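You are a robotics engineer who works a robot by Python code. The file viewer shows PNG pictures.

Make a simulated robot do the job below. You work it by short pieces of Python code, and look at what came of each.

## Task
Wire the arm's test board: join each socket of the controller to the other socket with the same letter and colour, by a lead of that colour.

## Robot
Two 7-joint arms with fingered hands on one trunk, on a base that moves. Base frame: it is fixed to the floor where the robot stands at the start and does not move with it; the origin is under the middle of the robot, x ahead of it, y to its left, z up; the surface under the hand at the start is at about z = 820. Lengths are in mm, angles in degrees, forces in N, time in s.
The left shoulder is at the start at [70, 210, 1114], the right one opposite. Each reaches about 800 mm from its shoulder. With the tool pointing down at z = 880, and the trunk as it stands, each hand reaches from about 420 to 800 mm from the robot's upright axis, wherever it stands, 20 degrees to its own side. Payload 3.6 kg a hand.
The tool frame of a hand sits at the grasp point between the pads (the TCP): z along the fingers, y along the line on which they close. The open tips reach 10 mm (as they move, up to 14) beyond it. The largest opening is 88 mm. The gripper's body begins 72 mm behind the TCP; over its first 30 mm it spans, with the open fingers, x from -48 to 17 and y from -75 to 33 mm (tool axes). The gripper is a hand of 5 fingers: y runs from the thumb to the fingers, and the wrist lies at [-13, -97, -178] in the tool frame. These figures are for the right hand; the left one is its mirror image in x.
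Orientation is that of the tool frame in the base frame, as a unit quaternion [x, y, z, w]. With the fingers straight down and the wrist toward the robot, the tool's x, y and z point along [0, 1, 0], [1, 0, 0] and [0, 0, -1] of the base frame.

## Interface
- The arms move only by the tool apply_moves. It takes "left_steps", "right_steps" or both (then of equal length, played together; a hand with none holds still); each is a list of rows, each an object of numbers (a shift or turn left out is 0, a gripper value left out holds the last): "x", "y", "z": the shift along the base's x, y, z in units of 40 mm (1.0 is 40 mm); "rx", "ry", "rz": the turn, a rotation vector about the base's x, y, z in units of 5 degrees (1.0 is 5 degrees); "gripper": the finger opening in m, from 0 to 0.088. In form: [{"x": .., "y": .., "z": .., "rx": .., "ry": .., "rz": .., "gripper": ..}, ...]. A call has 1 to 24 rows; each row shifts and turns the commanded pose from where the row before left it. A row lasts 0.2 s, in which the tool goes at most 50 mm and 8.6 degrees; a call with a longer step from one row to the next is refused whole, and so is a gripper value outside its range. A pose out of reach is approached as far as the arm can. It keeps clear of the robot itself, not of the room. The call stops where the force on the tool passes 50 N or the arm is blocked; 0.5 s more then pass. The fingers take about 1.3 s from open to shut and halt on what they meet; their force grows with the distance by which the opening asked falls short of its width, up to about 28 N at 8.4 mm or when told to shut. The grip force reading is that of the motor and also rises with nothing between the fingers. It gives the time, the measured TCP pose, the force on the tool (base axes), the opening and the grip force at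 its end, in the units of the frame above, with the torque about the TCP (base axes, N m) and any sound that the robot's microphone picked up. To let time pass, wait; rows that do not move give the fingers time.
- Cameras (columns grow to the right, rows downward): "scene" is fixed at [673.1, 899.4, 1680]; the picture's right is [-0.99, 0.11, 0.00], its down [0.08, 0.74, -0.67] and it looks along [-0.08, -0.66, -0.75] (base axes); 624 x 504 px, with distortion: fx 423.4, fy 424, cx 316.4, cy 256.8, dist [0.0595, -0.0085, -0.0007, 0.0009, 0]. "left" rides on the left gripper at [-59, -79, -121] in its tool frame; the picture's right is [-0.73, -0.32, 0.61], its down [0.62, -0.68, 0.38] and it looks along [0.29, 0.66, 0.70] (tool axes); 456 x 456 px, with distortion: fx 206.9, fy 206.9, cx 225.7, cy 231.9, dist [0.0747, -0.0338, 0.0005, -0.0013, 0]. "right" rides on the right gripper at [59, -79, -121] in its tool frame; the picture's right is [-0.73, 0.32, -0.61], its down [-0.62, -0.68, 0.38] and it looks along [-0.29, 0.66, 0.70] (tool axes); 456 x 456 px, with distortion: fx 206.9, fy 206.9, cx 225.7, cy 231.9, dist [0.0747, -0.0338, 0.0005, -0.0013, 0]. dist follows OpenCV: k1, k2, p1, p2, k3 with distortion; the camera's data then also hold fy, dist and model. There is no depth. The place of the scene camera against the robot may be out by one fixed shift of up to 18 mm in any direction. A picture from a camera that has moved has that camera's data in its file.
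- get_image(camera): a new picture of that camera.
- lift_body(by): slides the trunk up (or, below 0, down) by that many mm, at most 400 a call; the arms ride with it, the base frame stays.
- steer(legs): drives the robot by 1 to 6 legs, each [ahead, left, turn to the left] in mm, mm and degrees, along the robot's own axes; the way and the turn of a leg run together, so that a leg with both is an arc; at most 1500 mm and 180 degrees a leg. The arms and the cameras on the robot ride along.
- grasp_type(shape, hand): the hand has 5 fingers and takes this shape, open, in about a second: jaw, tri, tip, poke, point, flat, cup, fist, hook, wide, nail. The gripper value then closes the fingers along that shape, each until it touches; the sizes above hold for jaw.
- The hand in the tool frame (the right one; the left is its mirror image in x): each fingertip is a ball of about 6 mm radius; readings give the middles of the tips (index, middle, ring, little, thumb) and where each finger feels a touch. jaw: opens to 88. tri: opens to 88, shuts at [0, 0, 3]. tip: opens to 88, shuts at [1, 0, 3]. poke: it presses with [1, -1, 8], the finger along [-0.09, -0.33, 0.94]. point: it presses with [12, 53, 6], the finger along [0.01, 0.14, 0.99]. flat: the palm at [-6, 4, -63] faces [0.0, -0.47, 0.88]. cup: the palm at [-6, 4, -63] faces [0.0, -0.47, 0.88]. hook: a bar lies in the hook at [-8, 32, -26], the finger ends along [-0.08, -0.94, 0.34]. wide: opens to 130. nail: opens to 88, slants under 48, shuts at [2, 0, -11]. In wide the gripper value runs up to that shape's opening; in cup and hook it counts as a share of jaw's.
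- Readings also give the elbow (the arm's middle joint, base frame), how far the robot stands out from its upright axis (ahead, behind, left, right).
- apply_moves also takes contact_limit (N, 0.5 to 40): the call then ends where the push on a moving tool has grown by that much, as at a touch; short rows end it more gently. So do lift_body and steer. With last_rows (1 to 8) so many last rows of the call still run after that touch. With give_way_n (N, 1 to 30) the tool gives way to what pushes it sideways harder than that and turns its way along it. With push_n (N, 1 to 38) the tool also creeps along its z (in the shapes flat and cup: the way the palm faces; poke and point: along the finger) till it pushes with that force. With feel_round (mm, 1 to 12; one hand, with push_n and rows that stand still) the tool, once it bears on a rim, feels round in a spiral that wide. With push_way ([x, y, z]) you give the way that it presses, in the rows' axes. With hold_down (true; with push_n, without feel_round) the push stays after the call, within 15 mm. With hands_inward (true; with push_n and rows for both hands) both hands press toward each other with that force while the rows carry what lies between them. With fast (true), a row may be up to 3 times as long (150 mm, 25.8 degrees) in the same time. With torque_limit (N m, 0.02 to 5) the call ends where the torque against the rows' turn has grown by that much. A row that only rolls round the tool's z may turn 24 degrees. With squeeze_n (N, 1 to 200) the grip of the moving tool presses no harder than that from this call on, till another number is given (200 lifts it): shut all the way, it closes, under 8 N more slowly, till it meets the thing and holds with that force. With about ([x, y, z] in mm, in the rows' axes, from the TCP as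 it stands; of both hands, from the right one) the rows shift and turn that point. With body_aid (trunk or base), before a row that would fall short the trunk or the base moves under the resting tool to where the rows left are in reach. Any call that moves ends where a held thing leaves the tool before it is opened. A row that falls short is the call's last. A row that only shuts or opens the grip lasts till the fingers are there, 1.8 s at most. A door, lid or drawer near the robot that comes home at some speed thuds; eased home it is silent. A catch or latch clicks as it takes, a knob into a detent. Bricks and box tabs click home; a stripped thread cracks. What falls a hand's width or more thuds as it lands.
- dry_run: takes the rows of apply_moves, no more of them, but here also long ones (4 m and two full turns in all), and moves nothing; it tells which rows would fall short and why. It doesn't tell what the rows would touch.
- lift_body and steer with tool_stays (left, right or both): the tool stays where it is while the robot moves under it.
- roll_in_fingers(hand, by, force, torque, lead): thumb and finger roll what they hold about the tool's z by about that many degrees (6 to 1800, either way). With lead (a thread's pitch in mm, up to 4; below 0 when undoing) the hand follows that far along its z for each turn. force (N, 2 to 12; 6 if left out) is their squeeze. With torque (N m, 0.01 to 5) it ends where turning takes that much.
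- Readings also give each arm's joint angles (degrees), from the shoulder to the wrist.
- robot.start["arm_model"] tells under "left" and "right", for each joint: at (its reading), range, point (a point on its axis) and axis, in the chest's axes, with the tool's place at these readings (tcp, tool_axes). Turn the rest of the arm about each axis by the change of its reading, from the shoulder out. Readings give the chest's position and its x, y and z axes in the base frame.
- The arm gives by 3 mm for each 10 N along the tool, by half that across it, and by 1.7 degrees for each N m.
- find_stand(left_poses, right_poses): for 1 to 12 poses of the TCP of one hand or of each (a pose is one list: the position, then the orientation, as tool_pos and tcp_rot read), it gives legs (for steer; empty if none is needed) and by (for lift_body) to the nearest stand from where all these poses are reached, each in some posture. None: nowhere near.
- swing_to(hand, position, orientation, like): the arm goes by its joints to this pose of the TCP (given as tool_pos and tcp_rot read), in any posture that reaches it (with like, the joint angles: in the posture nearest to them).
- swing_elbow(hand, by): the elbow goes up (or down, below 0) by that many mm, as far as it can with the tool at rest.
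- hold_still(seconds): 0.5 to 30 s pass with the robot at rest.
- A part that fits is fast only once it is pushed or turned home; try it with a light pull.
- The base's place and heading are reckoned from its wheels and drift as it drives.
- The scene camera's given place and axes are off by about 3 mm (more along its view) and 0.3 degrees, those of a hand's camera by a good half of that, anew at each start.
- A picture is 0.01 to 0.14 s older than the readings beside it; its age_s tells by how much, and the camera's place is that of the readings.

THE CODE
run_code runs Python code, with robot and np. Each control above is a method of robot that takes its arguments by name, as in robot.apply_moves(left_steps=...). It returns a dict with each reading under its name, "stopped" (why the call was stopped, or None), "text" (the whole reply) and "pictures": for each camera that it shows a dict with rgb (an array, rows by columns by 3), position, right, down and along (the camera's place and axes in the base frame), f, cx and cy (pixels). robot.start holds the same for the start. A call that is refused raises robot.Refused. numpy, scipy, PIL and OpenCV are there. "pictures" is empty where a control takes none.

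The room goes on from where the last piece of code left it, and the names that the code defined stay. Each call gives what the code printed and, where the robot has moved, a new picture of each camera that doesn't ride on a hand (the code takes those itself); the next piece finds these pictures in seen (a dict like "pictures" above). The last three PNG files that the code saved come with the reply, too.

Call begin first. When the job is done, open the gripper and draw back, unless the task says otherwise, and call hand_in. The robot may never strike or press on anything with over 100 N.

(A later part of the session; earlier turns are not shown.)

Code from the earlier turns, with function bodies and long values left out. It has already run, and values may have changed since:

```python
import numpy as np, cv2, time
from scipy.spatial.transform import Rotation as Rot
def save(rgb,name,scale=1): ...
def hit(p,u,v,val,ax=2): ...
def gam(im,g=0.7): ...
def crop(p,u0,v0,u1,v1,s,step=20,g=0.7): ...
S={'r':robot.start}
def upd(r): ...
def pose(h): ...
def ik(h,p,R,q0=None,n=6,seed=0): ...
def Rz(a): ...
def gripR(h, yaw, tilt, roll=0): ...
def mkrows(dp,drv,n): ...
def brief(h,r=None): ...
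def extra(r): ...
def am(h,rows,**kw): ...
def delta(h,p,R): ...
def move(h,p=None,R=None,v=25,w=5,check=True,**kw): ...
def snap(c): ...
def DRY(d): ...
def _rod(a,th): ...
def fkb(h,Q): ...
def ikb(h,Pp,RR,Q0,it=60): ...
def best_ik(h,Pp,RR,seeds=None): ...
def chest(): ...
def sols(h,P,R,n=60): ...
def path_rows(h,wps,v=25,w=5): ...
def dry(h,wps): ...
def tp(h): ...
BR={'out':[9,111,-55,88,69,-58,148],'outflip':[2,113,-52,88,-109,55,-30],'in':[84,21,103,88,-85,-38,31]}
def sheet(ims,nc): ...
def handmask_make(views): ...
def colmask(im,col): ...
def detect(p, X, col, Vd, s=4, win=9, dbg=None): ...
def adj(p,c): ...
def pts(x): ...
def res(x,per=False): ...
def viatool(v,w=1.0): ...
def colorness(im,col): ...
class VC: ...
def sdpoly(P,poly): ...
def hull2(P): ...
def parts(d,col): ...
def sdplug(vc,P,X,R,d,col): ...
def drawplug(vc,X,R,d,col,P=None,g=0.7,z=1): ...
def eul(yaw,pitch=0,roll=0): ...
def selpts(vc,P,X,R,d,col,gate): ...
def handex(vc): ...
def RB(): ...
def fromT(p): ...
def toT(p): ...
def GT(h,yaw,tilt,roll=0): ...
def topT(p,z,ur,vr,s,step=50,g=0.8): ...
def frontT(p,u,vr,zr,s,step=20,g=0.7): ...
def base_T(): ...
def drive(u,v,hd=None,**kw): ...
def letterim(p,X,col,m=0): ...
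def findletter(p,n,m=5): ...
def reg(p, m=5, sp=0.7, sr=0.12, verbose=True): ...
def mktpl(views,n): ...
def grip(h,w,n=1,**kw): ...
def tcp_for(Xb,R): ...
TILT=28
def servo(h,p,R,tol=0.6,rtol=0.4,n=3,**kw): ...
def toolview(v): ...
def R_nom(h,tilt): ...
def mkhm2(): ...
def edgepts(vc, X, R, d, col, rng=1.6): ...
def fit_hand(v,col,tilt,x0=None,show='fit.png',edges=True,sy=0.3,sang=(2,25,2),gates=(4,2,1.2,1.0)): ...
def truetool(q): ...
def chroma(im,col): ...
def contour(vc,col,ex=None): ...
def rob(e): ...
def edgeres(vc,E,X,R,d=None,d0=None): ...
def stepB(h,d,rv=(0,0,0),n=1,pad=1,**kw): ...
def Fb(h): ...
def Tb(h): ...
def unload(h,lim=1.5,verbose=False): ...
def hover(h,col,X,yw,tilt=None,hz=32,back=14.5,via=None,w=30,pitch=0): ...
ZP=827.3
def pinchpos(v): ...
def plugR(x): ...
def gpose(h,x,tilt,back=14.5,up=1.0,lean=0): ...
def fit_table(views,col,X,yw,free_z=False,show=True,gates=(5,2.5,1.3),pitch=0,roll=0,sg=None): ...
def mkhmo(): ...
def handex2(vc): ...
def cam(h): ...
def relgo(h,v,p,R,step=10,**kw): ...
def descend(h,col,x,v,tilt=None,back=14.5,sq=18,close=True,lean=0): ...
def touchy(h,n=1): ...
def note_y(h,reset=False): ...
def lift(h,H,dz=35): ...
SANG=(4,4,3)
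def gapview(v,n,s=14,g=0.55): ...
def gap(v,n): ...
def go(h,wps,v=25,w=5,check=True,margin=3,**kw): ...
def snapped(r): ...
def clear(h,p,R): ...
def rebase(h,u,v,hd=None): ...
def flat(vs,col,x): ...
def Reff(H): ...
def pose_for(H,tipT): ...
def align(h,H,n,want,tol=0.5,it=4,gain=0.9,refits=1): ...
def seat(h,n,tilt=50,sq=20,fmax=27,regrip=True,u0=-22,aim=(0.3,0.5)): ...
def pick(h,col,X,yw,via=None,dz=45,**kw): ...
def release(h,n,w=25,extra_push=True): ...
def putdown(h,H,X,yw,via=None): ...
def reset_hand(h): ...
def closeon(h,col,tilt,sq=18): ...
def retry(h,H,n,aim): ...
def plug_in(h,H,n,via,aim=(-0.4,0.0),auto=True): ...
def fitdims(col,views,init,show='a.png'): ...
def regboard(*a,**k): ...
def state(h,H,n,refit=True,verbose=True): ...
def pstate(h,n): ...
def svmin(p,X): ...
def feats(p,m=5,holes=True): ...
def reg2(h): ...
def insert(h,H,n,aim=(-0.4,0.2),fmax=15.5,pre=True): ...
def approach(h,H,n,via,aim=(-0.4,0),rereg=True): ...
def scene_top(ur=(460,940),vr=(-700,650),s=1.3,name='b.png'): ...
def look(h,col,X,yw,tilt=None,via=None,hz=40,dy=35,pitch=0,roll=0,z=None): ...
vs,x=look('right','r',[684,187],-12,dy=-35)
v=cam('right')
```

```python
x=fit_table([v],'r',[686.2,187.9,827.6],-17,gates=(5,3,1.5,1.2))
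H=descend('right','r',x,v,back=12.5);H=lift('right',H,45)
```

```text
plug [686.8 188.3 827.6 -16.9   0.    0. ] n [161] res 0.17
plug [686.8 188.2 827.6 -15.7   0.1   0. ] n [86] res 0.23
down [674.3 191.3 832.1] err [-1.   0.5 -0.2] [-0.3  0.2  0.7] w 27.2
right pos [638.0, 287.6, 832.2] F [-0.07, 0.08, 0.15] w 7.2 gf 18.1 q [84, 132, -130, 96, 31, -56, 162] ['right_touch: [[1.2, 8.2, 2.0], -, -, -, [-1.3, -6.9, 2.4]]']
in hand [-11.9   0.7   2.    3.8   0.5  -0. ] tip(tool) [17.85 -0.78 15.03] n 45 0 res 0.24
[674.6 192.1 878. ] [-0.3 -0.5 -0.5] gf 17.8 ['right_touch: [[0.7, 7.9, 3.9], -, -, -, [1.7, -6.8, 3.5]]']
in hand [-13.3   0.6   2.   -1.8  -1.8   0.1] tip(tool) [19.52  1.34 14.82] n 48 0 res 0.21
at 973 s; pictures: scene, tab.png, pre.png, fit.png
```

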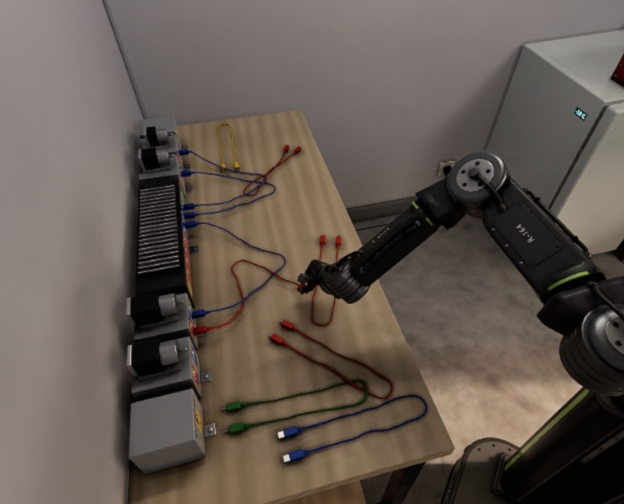

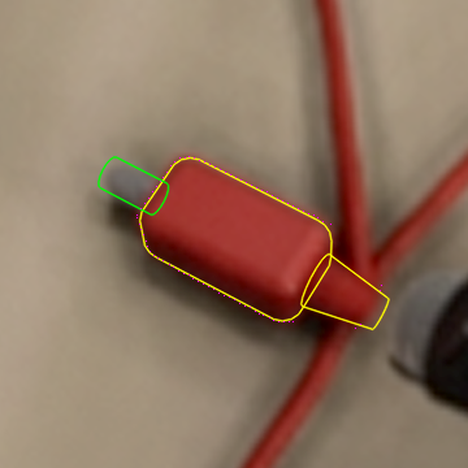

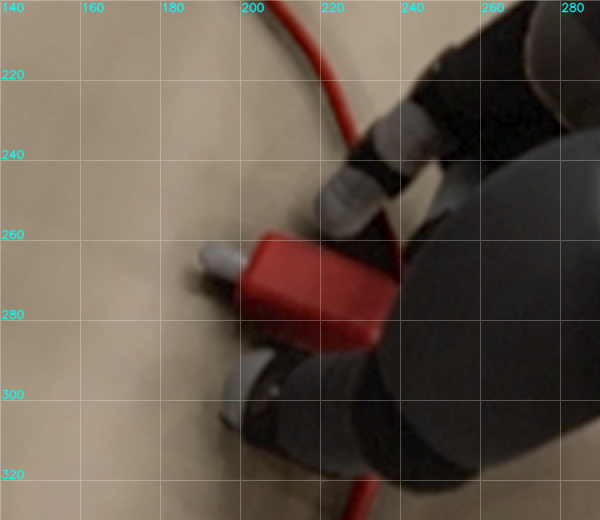

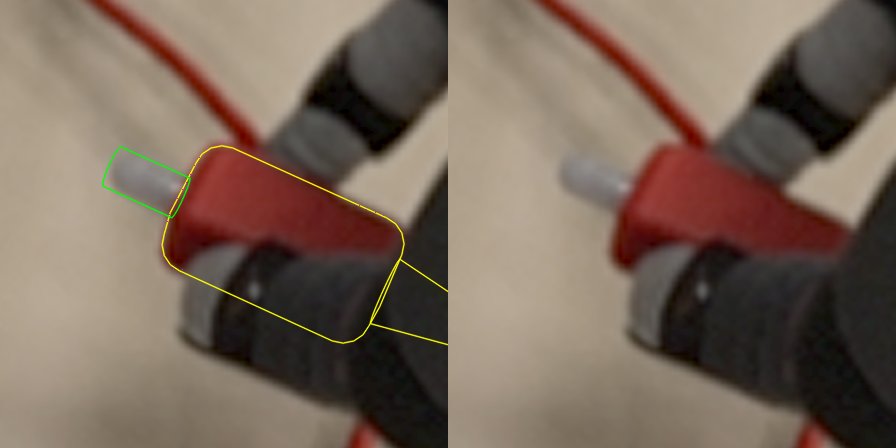

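```python
r=go('right',[(fromT([720,220,940]),GT('right',20,TILT)),(fromT([790,250,960]),GT('right',35,TILT))],v=18,w=4,contact_limit=4)
drive(160,480,contact_limit=4);am('right',[{}]);print(tp('right'),brief('right'))
v=cam('right');regboard([v]);save(gam(v['rgb'],0.7),'cam.png',2)
H=fit_hand(v,'r',TILT,x0=H['x'],sang=SANG)
```

```text
['right_touch: [[0.6, 8.2, 3.4], -, -, -, [1.3, -7.3, 3.0]]']
base [154.5 480.7  45.7] None ['right_touch: [[1.2, 7.2, 2.8], -, -, -, [0.6, -6.9, 2.9]]']
[784.7  16.4 960.7] right pos [773.3, 131.0, 960.7] F [-0.24, 0.49, -0.04] w 7.1 gf 18.0 q [45, 132, -102, 92, 53, -8, 122]
board shift [ 1.47 -1.03  0.07] n [11] rms 0.08 view corr [[0.0, -0.1, -0.1]]
in hand [-12.3   0.4   2.2   0.3   0.3   0.6] tip(tool) [18.13  0.25 15.27] n 58 0 res 0.18
at 988 s; pictures: scene, cam.png, fit.png
```

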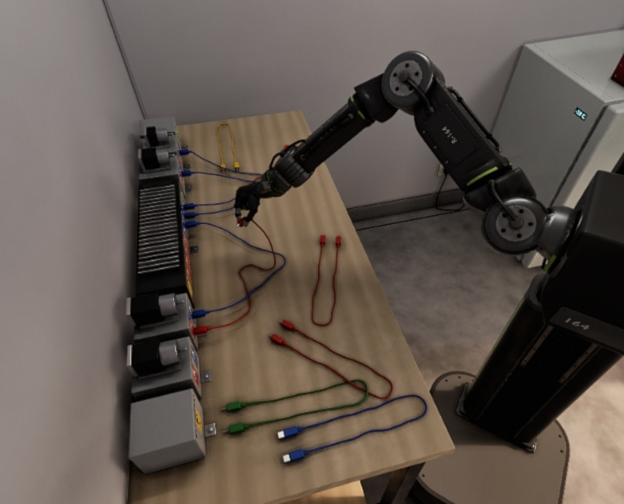

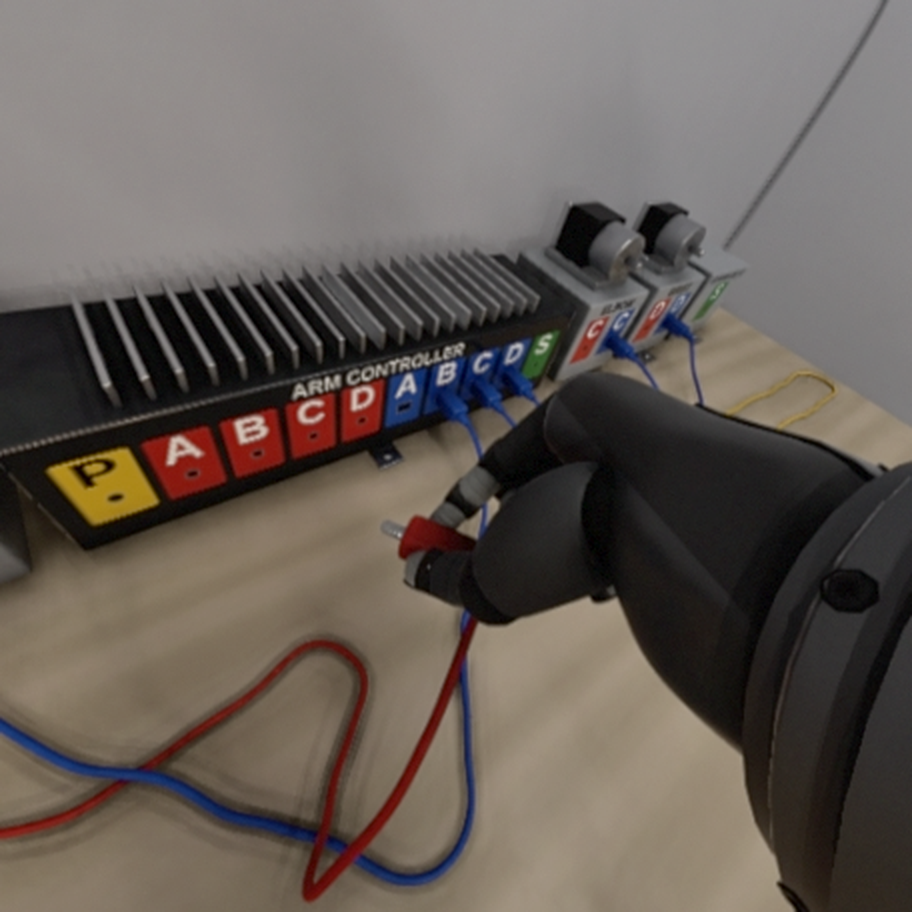

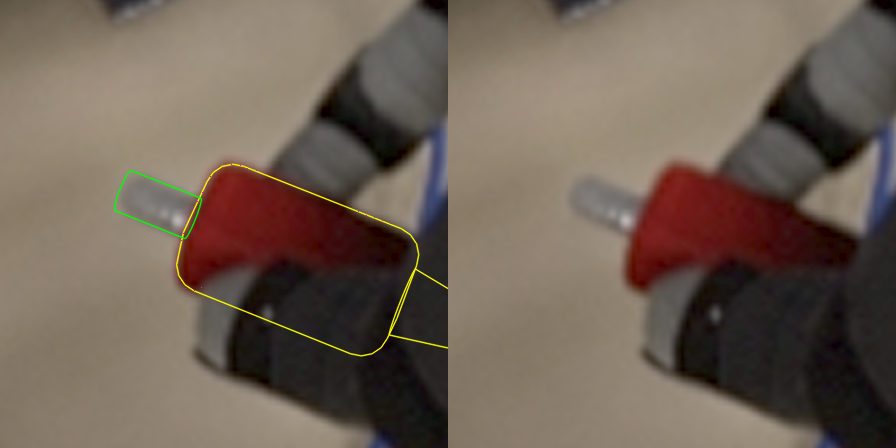

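```python
ok,H=plug_in('right',H,'crB',[(fromT([825,25,920]),GT('right',25,TILT))])
```

```text
['right_touch: [[1.1, 7.8, 2.7], -, -, -, [-0.1, -7.5, 3.1]]']
['right_touch: [[0.0, 8.1, 2.8], -, -, -, [0.6, -7.3, 2.5]]']
right pos [867.5, 170.0, 865.8] F [-0.14, -0.71, 0.24] w 6.9 gf 17.7 q [64, 102, -108, 70, 53, -46, 146]
board shift [-0.53 -0.37 -0.06] n [14, 9] rms 0.09 view corr [[-0.3, 0.6, -0.1], [-0.1, -0.2, 0.6]]
in hand [-12.1   0.2   2.2   0.9  -0.2   0.8] tip(tool) [18.04 -0.11 15.04] n 57 0 res 0.19
tip-socket [-28.71   1.41  -1.2 ] ypr [ 1.2 -0.8  1. ] F [-0.2 -0.7  0.2]
tip-socket [-13.61   0.12   0.1 ] ypr [ 1.2 -0.8  1. ] F [ 0.7 -0.1 -0.7]
in hand [-11.9   0.2   2.2   0.9  -0.9   0.6] tip(tool) [18.09 -0.16 14.69] n 56 0 res 0.28
tip-socket [-6.1  -0.61 -0.15] ypr [ 1.2 -1.4  0.9] F [ 0.1 -0.5 -1.4]
tip-socket [-4.43  0.07  0.62] ypr [ 1.2 -1.4  0.8] F [ 0.   0.  -0.2]
tip-socket [-5.18 -1.12 -0.92] ypr [ 1.2 -1.4  1. ] F [0.3 0.1 0. ]
tip-socket [-5.18 -1.11 -1.  ] ypr [ 1.2 -1.4  1. ] F [-0.1  0.3  0.1]
  tip [-2.1  0.4  1.2] F [ 0.  -0.5  0.1] x (0.9, 1.1)  
  tip [-0.7 -0.1  0.8] F [ 0.3  0.1 -0.1] x (0.8, 0.7)  
  tip [ 0.6 -1.2  0.2] F [ 0.  -0.  -0.7] x (1.4, -0.4)  
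  tip [ 1.3 -1.4  0.1] F [-2.3 -0.9 -0.2] x (1.3, 0.8)  
  tip [ 2.3 -0.2  0.3] F [-3.9  0.5 -0.6] x (1.3, 1.9)  
  tip [ 3.7 -1.7  0.6] F [-4.5  0.7  0.1] x (0.4, -0.2)  
  tip [ 4.8 -1.5  0.3] F [-6.7 -0.1  0.2] x (1.8, -0.2)  
  tip [ 5.6 -0.9  1.2] F [-7.8 -1.   0. ] x (1.0, 0.4)  
  tip [ 6.5 -0.3  1. ] F [-11.   -1.4   0.2] x (0.0, 0.5)  
  tip [10.1 -0.   0.5] F [-11.8  -1.6  -0.2] x (1.0, -0.3) SNAP 

final push [-13.   -1.3  -1. ]
released; gap -0.9 []
at 1028 s; pictures: scene, fit.png, ins.png, rel.png
```

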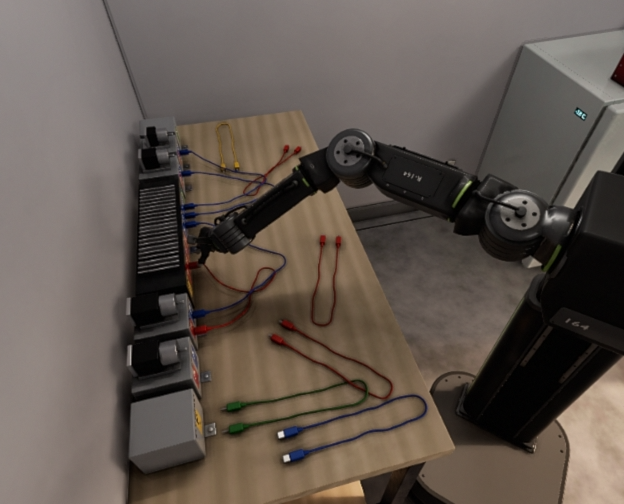

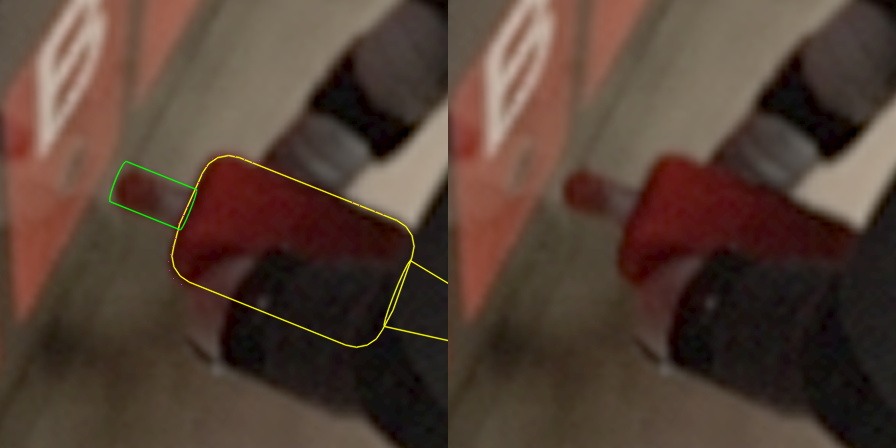

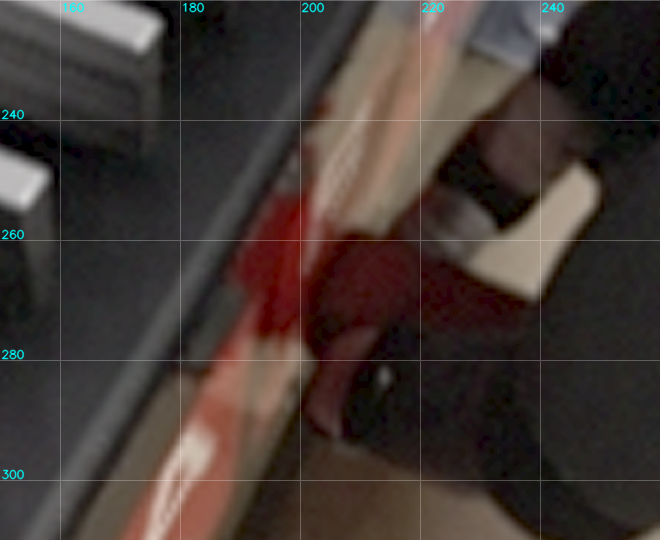

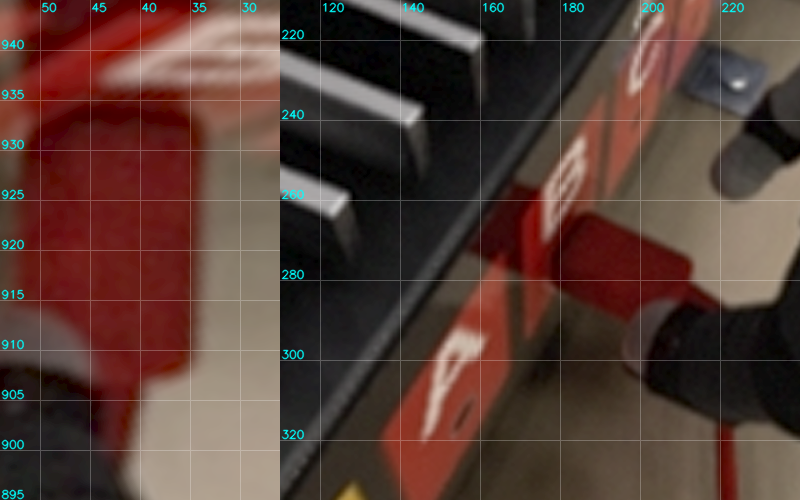

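```python
go('right',[(fromT([840,20,915]),GT('right',20,TILT)),(fromT([760,40,930]),GT('right',60,15))])
print(brief('right'),S['r']['chest position'])
def scan(h,poses,ub,hd,cz,offs,seed):
    # poses: list of (u,dv,z,yaw,tilt); follows the path by continuation
    Q=np.tile(seed,(len(offs),1)).astype(float); mg=np.full(len(offs),99.); el=np.full(len(offs),1e9)
    for (u,dv,z,yw,tl) in poses:
        Pp=np.array([Rz(-hd)@np.array([u-ub,o+dv,z-cz]) for o in offs]); RR=np.tile(gripR(h,yw-hd,tl),(len(offs),1,1))
        Q,err,m,pts=ikb(h,Pp,RR,Q,it=40); mg=np.minimum(mg,np.where(err<2,m,-1)); el=np.minimum(el,(pts[:,3]@Rz(hd).T)[:,1])
    return mg,Q,el
offs=list(range(200,-601,-100));print(offs)
poses=[(560,0,832,y,10) for y in (70,95,120,145,170)]
for cz in [1175,1275]:
  for ub in [0,160]:
    for hd in [0,20,45]:
        mg,Q,el=scan('right',poses,ub,hd,cz,offs,[40,120,-70,90,60,-20,60]); print(cz,ub,hd,mg.round().astype(int),Q[mg.argmax()].round().astype(int),el[mg.argmax()].round())
```

```text
right pos [746.6, 148.5, 930.3] F [-0.2, -0.5, -0.1] w 26.8 gf 0.0 q [33, 128, -104, 92, 57, 8, 100] [82.5, 494.8, 1174.5]
[200, 100, 0, -100, -200, -300, -400, -500, -600]
1175 0 0 [-1 11 12 13 17  7 -1 -1 -1] [ 74  37 -95  57 128 -64 -72] -437.0
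1175 0 20 [10 10  8  9 22 13 -1 -1 -1] [ 60  72 -82  79 126 -58 -69] -440.0
1175 0 45 [ 6  1  3 15 19 20 -1 -1 -1] [  45  105 -105   71   -5   61   65] -393.0
1175 160 0 [-1  6  4  1  7 13 12  0 -1] [ 65  73 -90  97 121 -58 -71] -514.0
1175 160 20 [ 5  0 -1 -1 -1  6 19  7 -1] [ 29 103 -80  88 -23  57  69] -478.0
1175 160 45 [-1 -1 -1 -1 -1 -1 -1 -1 -1] [  78   60 -111  120   47  -32   49] -159.0
1275 0 0 [-1 -1 16 20 14 -1 -1 -1 -1] [ 62  18 -88  38 121 -59 -75] -354.0
1275 0 20 [10  4  5 11 17 18 -1 -1 -1] [  58   62 -103   46  -26   63   77] -435.0
1275 0 45 [ 7  6 11 -1 -1 -1 -1 -1 -1] [  67   77 -116   87  -25   22  100] -276.0
1275 160 0 [-1  2  0  2  1 11 21 -1 -1] [  62   64 -105   65  -38   60   76] -509.0
1275 160 20 [ 2 -1 -1 -1 13 -1 -1 -1 -1] [  52   82 -104  103  -48   27  101] -452.0
1275 160 45 [-1 -1 -1 -1 -1 -1 -1 -1 -1] [  66   52 -113  106   28  -22   61] -131.0
at 1033 s; pictures: scene
```

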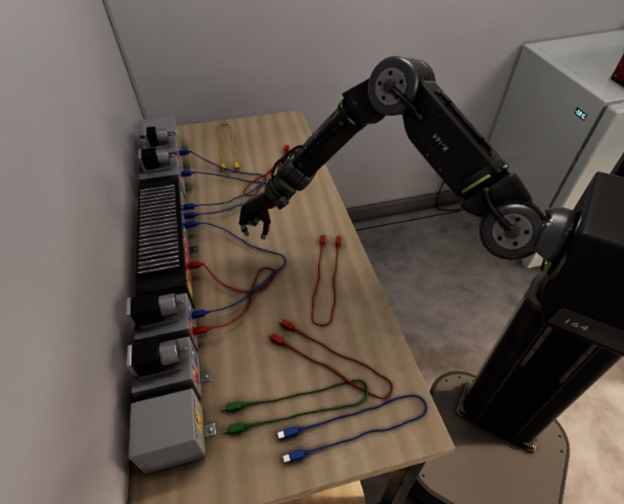

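```python
ps=snap('scene'); Rt=Rz(7.9).T
for uv in [(528,268),(470,206)]: print('fridge foot',(Rt@hit(ps,*uv,0)).round())
go('right',[(fromT([800,60,960]),GT('right',70,10))])
drive(0,250)
print(tp('right'),brief('right'))
wps=[(fromT([600,-120,900]),GT('right',72,15)),(fromT([555,-60,868]),GT('right',72,15))]
print(dry('right',wps))
print(dry('right',wps+[(fromT([575,0,835]),GT('right',72,10)),(fromT([610,20,840]),GT('right',125,10)),(fromT([620,20,835]),GT('right',175,10))]))
```

```text
fridge foot [-613. -311.    0.]
fridge foot [-559. -818.    0.]
base [ -5.4 244.7  45.3] None []
[ 638.4 -179.   958.8] right pos [659.0, -85.2, 958.8] F [-0.7, 0.2, 0.8] w 26.8 gf 0.1 q [12, 127, -91, 87, 52, 16, 108]
every row is in reach
every row is in reach
at 1040 s; pictures: scene
```

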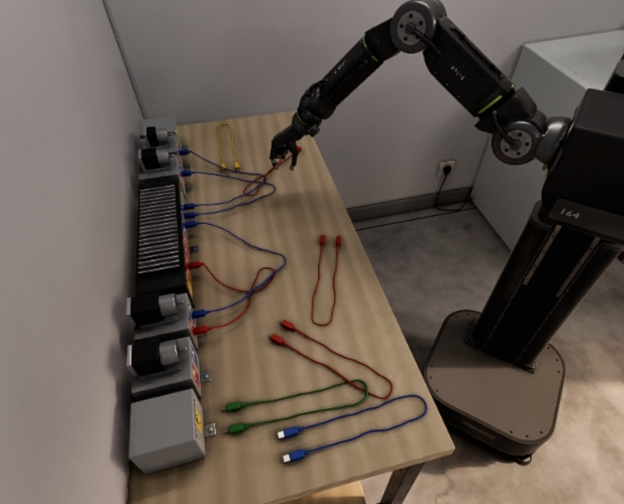

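```python
go('right',wps);am('right',[{}]);v=cam('right')
save(gam(v['rgb'],0.7),'cam.png',2)
x1=fit_table([v],'r',[571,-12,827.4],-108,gates=(12,6,3,1.2));x2=fit_table([v],'r',[528,2,827.4],-108,gates=(12,6,3,1.2))
save(topT(v,827,(480,700),(-80,200),3,20),'a.png')
```

```text
plug [ 570.2  -11.2  827.4 -110.7   -0.1   -0. ] n [198] res 0.17
plug [ 529.3    4.3  827.4 -110.3   -0.1    0.1] n [193] res 0.12
at 1045 s; pictures: scene, cam.png, tab.png, a.png
```

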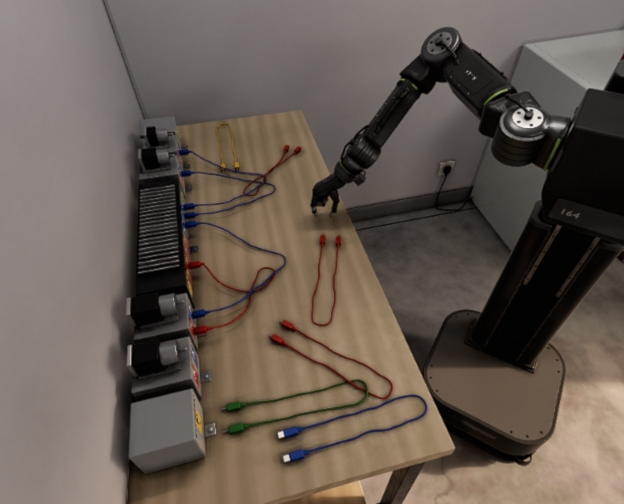

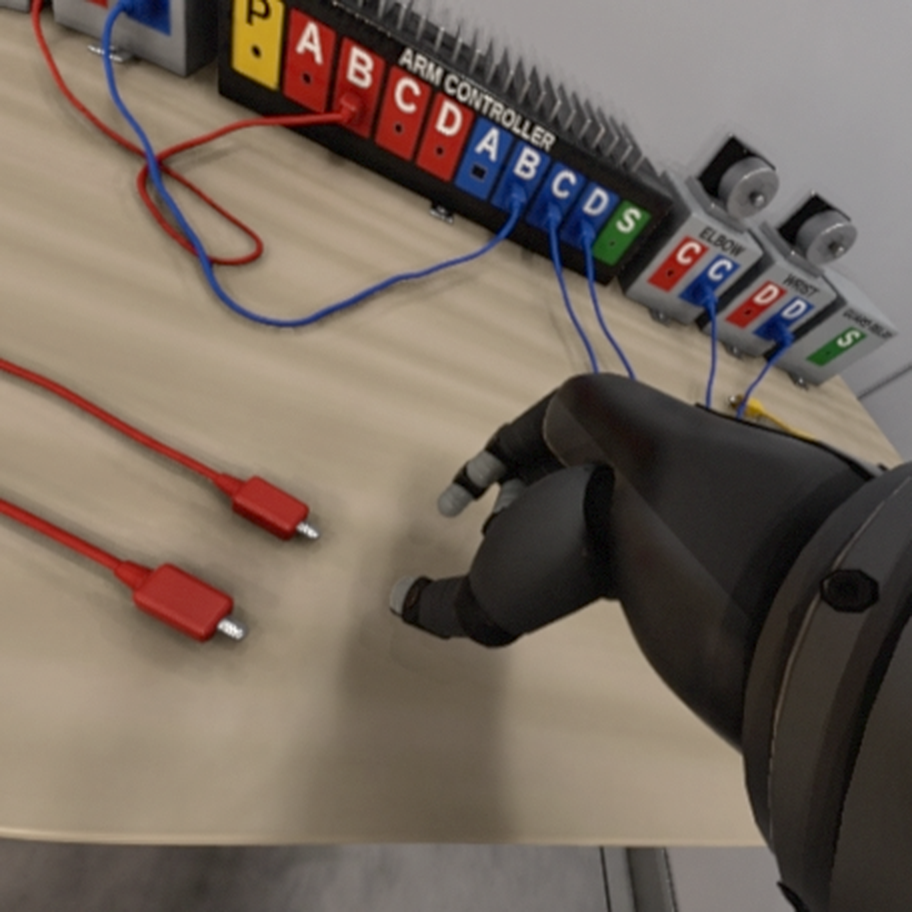

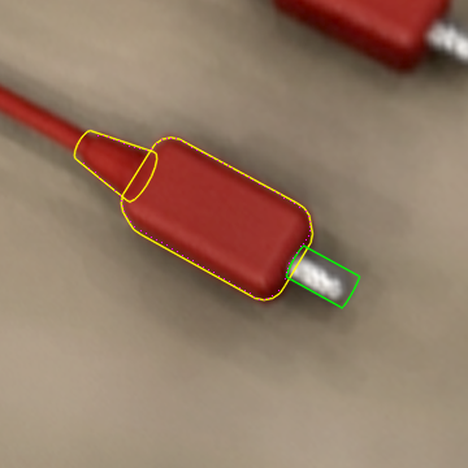

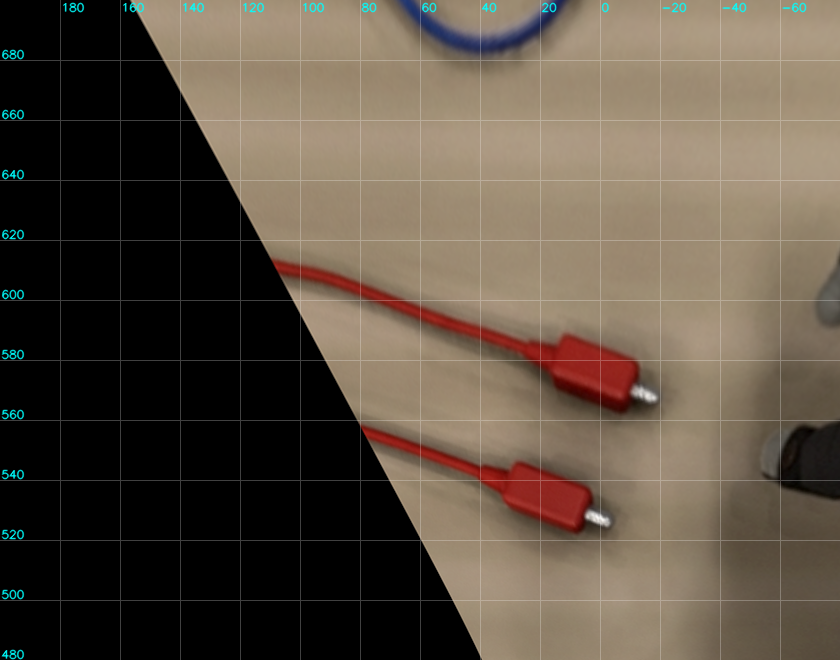

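```python
def gripB(h,col,x,v,tilt=12,back=14,flip=True,sq=12):
    G=fromT(x[:3])+plugR(x)@np.array([-back,0,0])+[0,0,1.6]; R=GT(h,x[3]+(180 if flip else 0),tilt)
    p=tcp_for(G,R)
    p0,_=truetool(v)
    if np.linalg.norm((p-p0)[:2])>12: go(h,[(p+[0,0,26],R)],v=18); am(h,[{}]); v=cam(h)
    relgo(h,v,p+[0,0,13],R); v=cam(h)
    x2=fit_table([v],col,x[:3],x[3],pitch=x[4],roll=x[5],gates=(3,2,1.2),show=False,sg=np.array([2,2,.1,1.5,.3,.3]))
    if x2 is not None: x=x2
    G=fromT(x[:3])+plugR(x)@np.array([-back,0,0])+[0,0,1.6]; p=tcp_for(G,R)
    relgo(h,v,p+[0,0,4],R,step=4,contact_limit=3)
    for i in range(4):
        v=cam(h); e=p-truetool(v)[0]
        if abs(e[2])<0.8 and np.linalg.norm(e[:2])<2: break
        r=am(h,mkrows(e*.8,[0,0,0],2)+[{}],contact_limit=3)
        if r['stopped']: print('touch',extra(r)); stepB(h,[0,0,1.5]); break
    print('down',tp(h),(RB().T@e).round(1))
    r=grip(h,0,2,squeeze_n=sq); print(brief(h),extra(r))
    save(crop(cam(h),140,200,290,330,4),'pre.png')
    return x
def turn_to(h,G,hyaw,tilt=12,zc=846,via=None):
    z0=tp(h)[2]; p,R=pose(h); y0=np.degrees(np.arctan2(*(RB().T@R[:,0])[1::-1]))
    if h=='left': y0+=180
    dy=(hyaw-y0+180)%360-180; c=toT(p); G=np.array([G[0],G[1],zc])
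    wps=[(p+[0,0,zc-z0],R)]+(via or [])
    for f in (0.5,1.0):
        q=np.r_[c[:2]*(1-f)+G[:2]*f,zc]; wps.append((fromT(q),GT(h,y0+dy*f,tilt)))
    go(h,wps,v=14,w=5,contact_limit=4,margin=-3)
    r=stepB(h,[0,0,z0+1.0-tp(h)[2]],n=4,contact_limit=2);print('put',tp(h),brief(h))
    grip(h,30,1,squeeze_n=200);am(h,[{}]);stepB(h,[0,0,38],n=4)
for G in [(690,-80),(590,-110)]:
    print(dry('right',[(fromT([575,0,846]),GT('right',70,12)),(fromT([630,G[1]/2,846]),GT('right',125,12)),(fromT([*G,846]),GT('right',180,12)),(fromT([*G,832]),GT('right',180,12))]))
gripB('right','r',x1,v)
```

```text
right hand would fall short: row 20, 21, 22, 23 (row 20: joint 6 at its end (1 is at the shoulder); short by 8.0 mm and 6.0 degrees; no clear posture reaches the last pose from here; it does with the base 0.0 mm ahead and -100.0 to the left and the trunk moved by -150.0; with body_aid the robot looks for a place from which the rows are in reach)
right hand would fall short: row 22, 23 (row 22: joint 6 at its end (1 is at the shoulder); short by 4.0 mm and 3.0 degrees; no clear posture reaches the last pose from here; it does with the base -71.0 mm ahead and -71.0 to the left; it does with the tool turned by [2.0, -15.0, 0.0] degrees about the base axes; with body_aid the robot looks for a place from which the rows are in reach)
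plug [ 570.1  -10.8  827.4 -109.5   -0.1   -0. ] n [139] res 0.21
down [574.6   2.9 831.5] [-0.1 -0.8  0.3]
right pos [568.7, 85.2, 831.3] F [0.43, 0.22, 0.09] w 5.5 gf 12.0 q [85, 124, -123, 118, 25, -39, 102] ['right_touch: [[0.1, 6.0, 3.3], -, -, -, [-1.9, -8.4, 3.6]]']
at 1057 s; pictures: scene, pre.png
```

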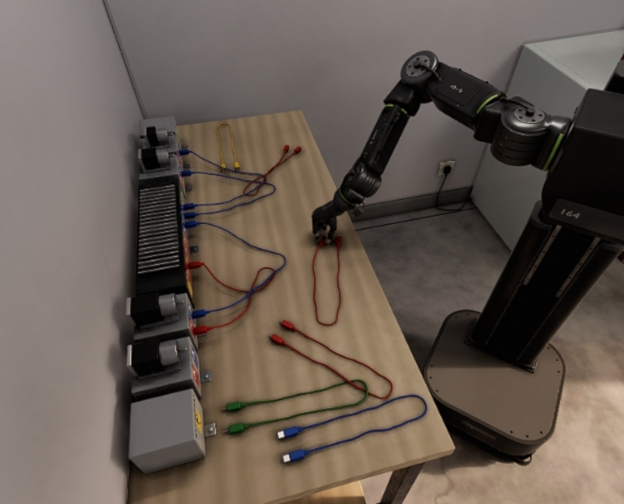

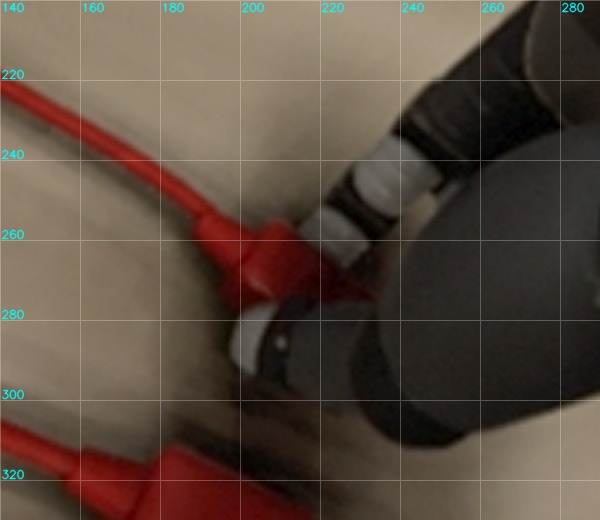

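```python
for G,hy,tl in [((670,-70),180,2),((650,-50),180,4),((640,-30),180,6),((650,-50),170,6),((630,-20),180,12)]:
    t=dry('right',[(fromT([575,0,846]),GT('right',70,12)),(fromT([(575+G[0])/2,G[1]/2,846]),GT('right',(70+hy)/2,tl)),(fromT([*G,846]),GT('right',hy,tl)),(fromT([*G,832]),GT('right',hy,tl))])
    print(G,hy,tl,t[:110])
    if 'every' in t: break
turn_to('right',G,hy,tl)
scene_top((460,800),(-300,330),2.4)
```

```text
(670, -70) 180 2 right hand would fall short: row 21 (row 21: joint 6 at its end (1 is at the shoulder); short by 5.0 mm and 5.
(650, -50) 180 4 every row is in reach
['right_touch: [[-0.5, 7.4, 4.2], -, -, -, [-0.6, -7.6, 3.1]]']
['right_touch: [[0.3, 7.5, 4.7], -, -, -, [-1.4, -6.3, 3.4]]']
put [650.3 -50.9 833.4] right pos [651.6, 43.2, 833.4] F [0.1, 0.8, -0.4] w 6.5 gf 12.8 q [24, 86, -72, 36, -14, 80, 62]
at 1072 s; pictures: scene, b.png
```

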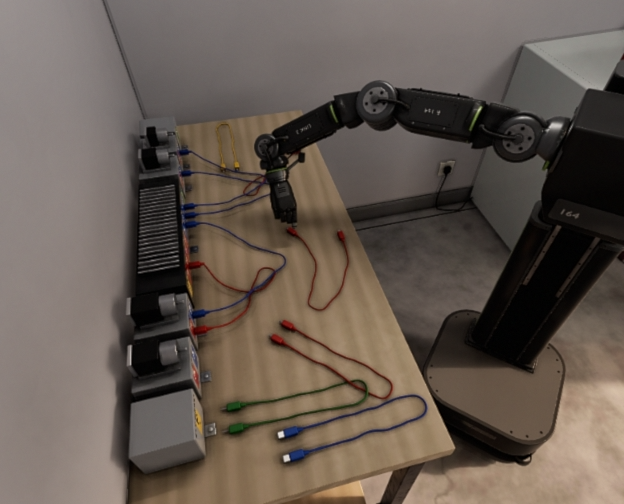

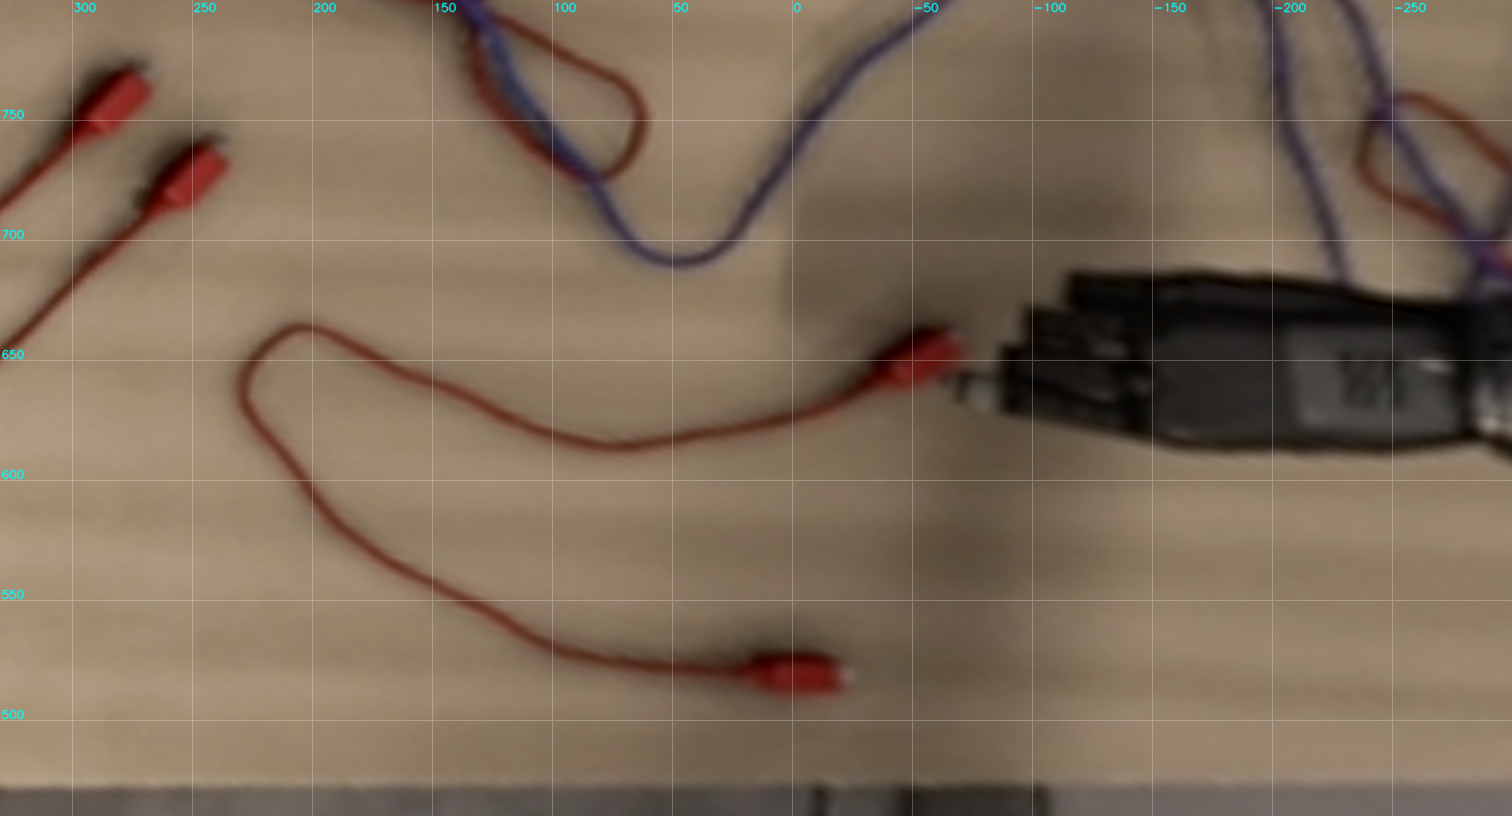

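```python
offs=list(range(-300,-901,-100));print(offs)
for u,yw in [(650,-62),(560,-90),(750,-45)]:
  print('u',u,'yaw',yw)
  for name,sd in BR.items():
    for ub,hd in [(160,45),(160,70),(200,90),(260,45),(280,70)]:
        poses=[(u,0,840,y,28) for y in np.linspace(0,yw,4)]
        mg,Q,el=scan('right',poses,ub,hd,1175,offs,sd)
        if mg.max()>3: print('  ',name,ub,hd,mg.round().astype(int),Q[mg.argmax()].round().astype(int))
```

```text
[-300, -400, -500, -600, -700, -800, -900]
u 650 yaw -62
   outflip 160 45 [ 9 -1  2 10 -1 -1 -1] [  22  103 -109   67  -75   48   -8]
   in 160 45 [ 9 14 19 13 -1 -1 -1] [124  61 124  89 -48  29  -2]
   in 160 70 [ 5 29  2 30 -1 -1 -1] [ 133  114   59   36 -133  -45  111]
   in 200 90 [21 27 16 -1 -1 -1 -1] [ 114  102   95   86 -127  -23   95]
   in 260 45 [-1  5 14 27 -1 -1 -1] [111  71 116  87  -5  10 -46]
   in 280 70 [ 5  9 19 23 -1 -1 -1] [ 118  109   88   66 -122  -23   81]
u 560 yaw -90
   in 160 45 [-1  7 13 28 -1 -1 -1] [120  79 116  65 -12  47 -24]
   in 160 70 [ 6 14 10 14 -1 -1 -1] [ 123  124   63   23 -133  -67  133]
   in 200 90 [ 6 15  9 -1 -1 -1 -1] [ 118  109   87   84 -132  -41  117]
   in 260 45 [-1  4  5 16  5 -1 -1] [127  78 101  83  -4  28 -33]
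   in 280 70 [-1 -1 10 13 -1 -1 -1] [ 123  118   75   57 -130  -44  112]
u 750 yaw -45
   out 160 45 [-1 -1 -1  6 -1 -1 -1] [ 111  110 -141   49   57  -68  150]
   out 260 45 [-1 -1 -1  9 -1 -1 -1] [  87  126 -127   77   52  -67  163]
   outflip 160 45 [18 16 14 15 -1 -1 -1] [-45 119 -23  97 -86  63  24]
   outflip 160 70 [ 8  7  2 -1 -1 -1 -1] [ -2 112 -92  96 -80  41  18]
   outflip 260 45 [ 9 -1  2 10 -1 -1 -1] [  22  107 -112   77  -95   35   -1]
   in 160 45 [10 11 24 15 -1 -1 -1] [  65   37  115   75 -106  -40   90]
   in 160 70 [16 20 -1 -1 -1 -1 -1] [128  76 104  83 -22  18 -30]
   in 200 90 [25 35 18 -1 -1 -1 -1] [ 119  102   89   75 -127  -21   87]
   in 260 45 [10 17 19 13 -1 -1 -1] [105  52 125  98 -50   3  -1]
   in 280 70 [ 3 25 32 29 -1 -1 -1] [119  89  98  87 -85  -9  32]
at 1072 s; pictures: none, as the robot has not moved
```

```python
go('right',[(fromT([600,-80,930]),GT('right',130,10)),(fromT([560,-250,1000]),GT('right',60,TILT))])
drive(160,520)
print(tp('right'),brief('right'))
for P,yw in [([700,-20,1020],0),([640,-20,870],-62),([905,2,863],0)]:
  print(P,yw)
  for o in sols('right',fromT(P),GT('right',yw,TILT),n=100)[:9]: print('  ',o[0].round(),round(o[1]),o[2].round())
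```

```text
base [166.9 525.6  44.8] None []
[ 729.8   28.9 1002.4] right pos [718.2, 134.0, 1002.4] F [-0.3, 0.6, -0.5] w 31.0 gf 0.1 q [33, 135, -114, 83, 49, 35, 116]
[700, -20, 1020] 0
   [130.  49.  82. 103. -60. -40. -38.] 40 [ 641.  340. 1294.]
   [135.  48.  81. 103. 119.  37. 139.] 33 [ 631.  334. 1309.]
   [ -29.  134. -101.  103.  -60.  -27.  -52.] 13 [ 599.  311. 1346.]
   [ -26.  134. -102.  103.  120.   25.  126.] 13 [ 594.  307. 1351.]
   [  -7.  137. -103.  103.  -44.  -13.  -82.] 10 [ 542.  271. 1381.]
   [   2.  139. -103.  103.  -17.   -9. -116.] 8 [ 514.  252. 1387.]
   [  20.  142. -103.  103. -133.   14.  -12.] 5 [ 457.  213. 1384.]
   [  34.  144. -102.  103.   59.  -23.  147.] 3 [ 415.  184. 1366.]
[640, -20, 870] -62
   [131.  62. 112.  88. -40.  25. -14.] 35 [ 637.  290. 1247.]
   [  3. 114. -91.  88. -81.  46.   6.] 33 [ 569.  210. 1272.]
   [-22. 115. -79.  88. -67.  36.   1.] 32 [ 603.  245. 1268.]
   [ 63.  41. 115.  88.  81.  46. -95.] 32 [ 655.  397. 1066.]
   [118.  59. 115.  88. -18.  21. -31.] 32 [ 652.  314. 1228.]
   [  64.   41.  116.   88. -101.  -45.   85.] 31 [ 657.  396. 1072.]
   [  79.   46.  118.   88. -117.  -33.   92.] 29 [ 669.  383. 1124.]
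   [ 79.  47. 118.  88.  62.  33. -88.] 29 [ 669.  382. 1126.]
   [102.  55. 118.  88.  17.  21. -58.] 29 [ 665.  343. 1196.]
[905, 2, 863] 0
   [-19.  96. -53.  47. -89.  24. -51.] 45 [ 598.  217. 1177.]
   [  1.  95. -68.  47. -94.  26. -51.] 45 [ 592.  211. 1174.]
   [ 19.  94. -82.  47. -97.  28. -52.] 45 [ 589.  207. 1172.]
   [  37.   94.  -97.   47. -100.   29.  -52.] 45 [ 585.  204. 1169.]
   [ 40.  94. -99.  47.  80. -29. 128.] 44 [ 585.  203. 1168.]
   [ 24.  94. -86.  47.  82. -28. 128.] 44 [ 588.  206. 1171.]
   [-21.  96. -52.  47.  91. -24. 129.] 43 [ 598.  218. 1177.]
   [ 48.  50. 106.  47. -60. -40.  42.] 41 [ 635.  330. 1054.]
   [  44.   50.  103.   47.  124.   42. -136.] 36 [ 630.  327. 1044.]
at 1084 s; pictures: scene
```

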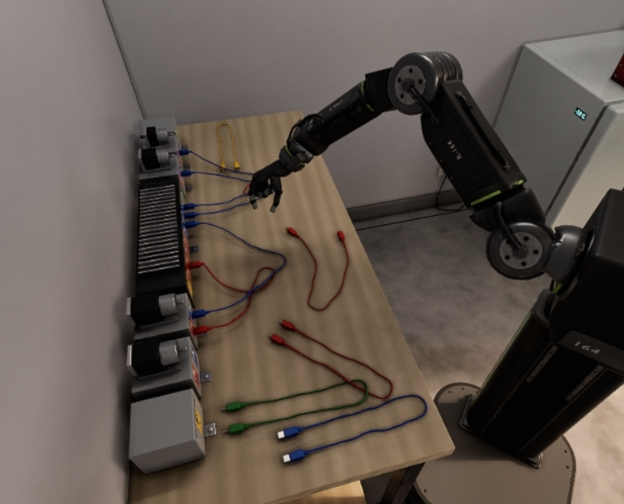

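```python
def swing(h,P,R,like):
    r=upd(robot.swing_to(hand=h,position=[float(a) for a in fromT(P)],orientation=[float(a) for a in Rot.from_matrix(R).as_quat()],like=[float(a) for a in like]))
    print(brief(h),tp(h),extra(r)); return r
go('right',[(fromT([700,-40,1010]),GT('right',25,TILT))]);print(brief('right'))
swing('right',[700,-60,1000],GT('right',-15,TILT),[10,125,-100,95,-90,25,-40])
print(dry('right',[(fromT([630,-20,870]),GT('right',-62,TILT))]))
print(dry('right',[(fromT([600,-20,870]),GT('right',-62,TILT)),(fromT([525,20,870]),GT('right',-90,TILT)),(fromT([520,0,832]),GT('right',-90,TILT))]))
```

```text
right pos [701.8, 59.3, 1010.8] F [-0.4, 1.1, 0.5] w 31.0 gf 0.0 q [33, 140, -114, 90, 64, 10, 124]
right pos [701.8, 41.4, 1000.0] F [-0.1, 0.4, 0.7] w 31.0 gf 0.0 q [11, 133, -103, 94, -108, 15, -17] [ 699.7  -60.2 1000. ] []
every row is in reach
every row is in reach
at 1092 s; pictures: scene
```

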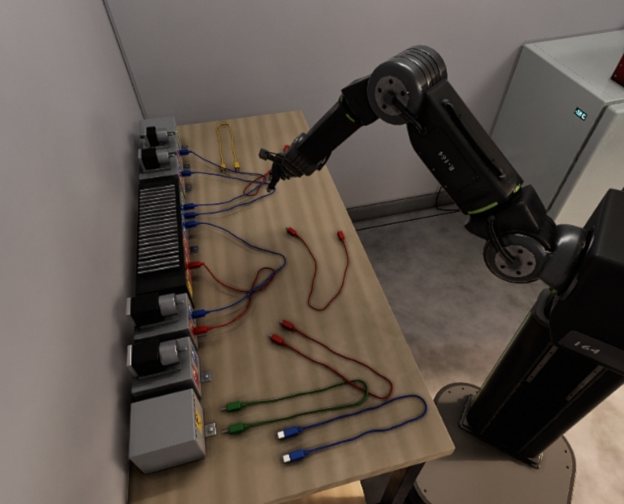

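```python
import inspect
import ctypes
p=scene_top()
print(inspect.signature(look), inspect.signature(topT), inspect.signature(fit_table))
print(tp('right'))
v=cam('right'); save(v['rgb'],'cam.png',1.6)
```

```text
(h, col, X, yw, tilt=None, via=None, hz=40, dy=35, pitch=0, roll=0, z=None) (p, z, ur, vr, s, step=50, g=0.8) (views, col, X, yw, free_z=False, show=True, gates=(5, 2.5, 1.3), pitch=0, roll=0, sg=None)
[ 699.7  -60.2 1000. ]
at 1095 s; pictures: b.png, cam.png
```

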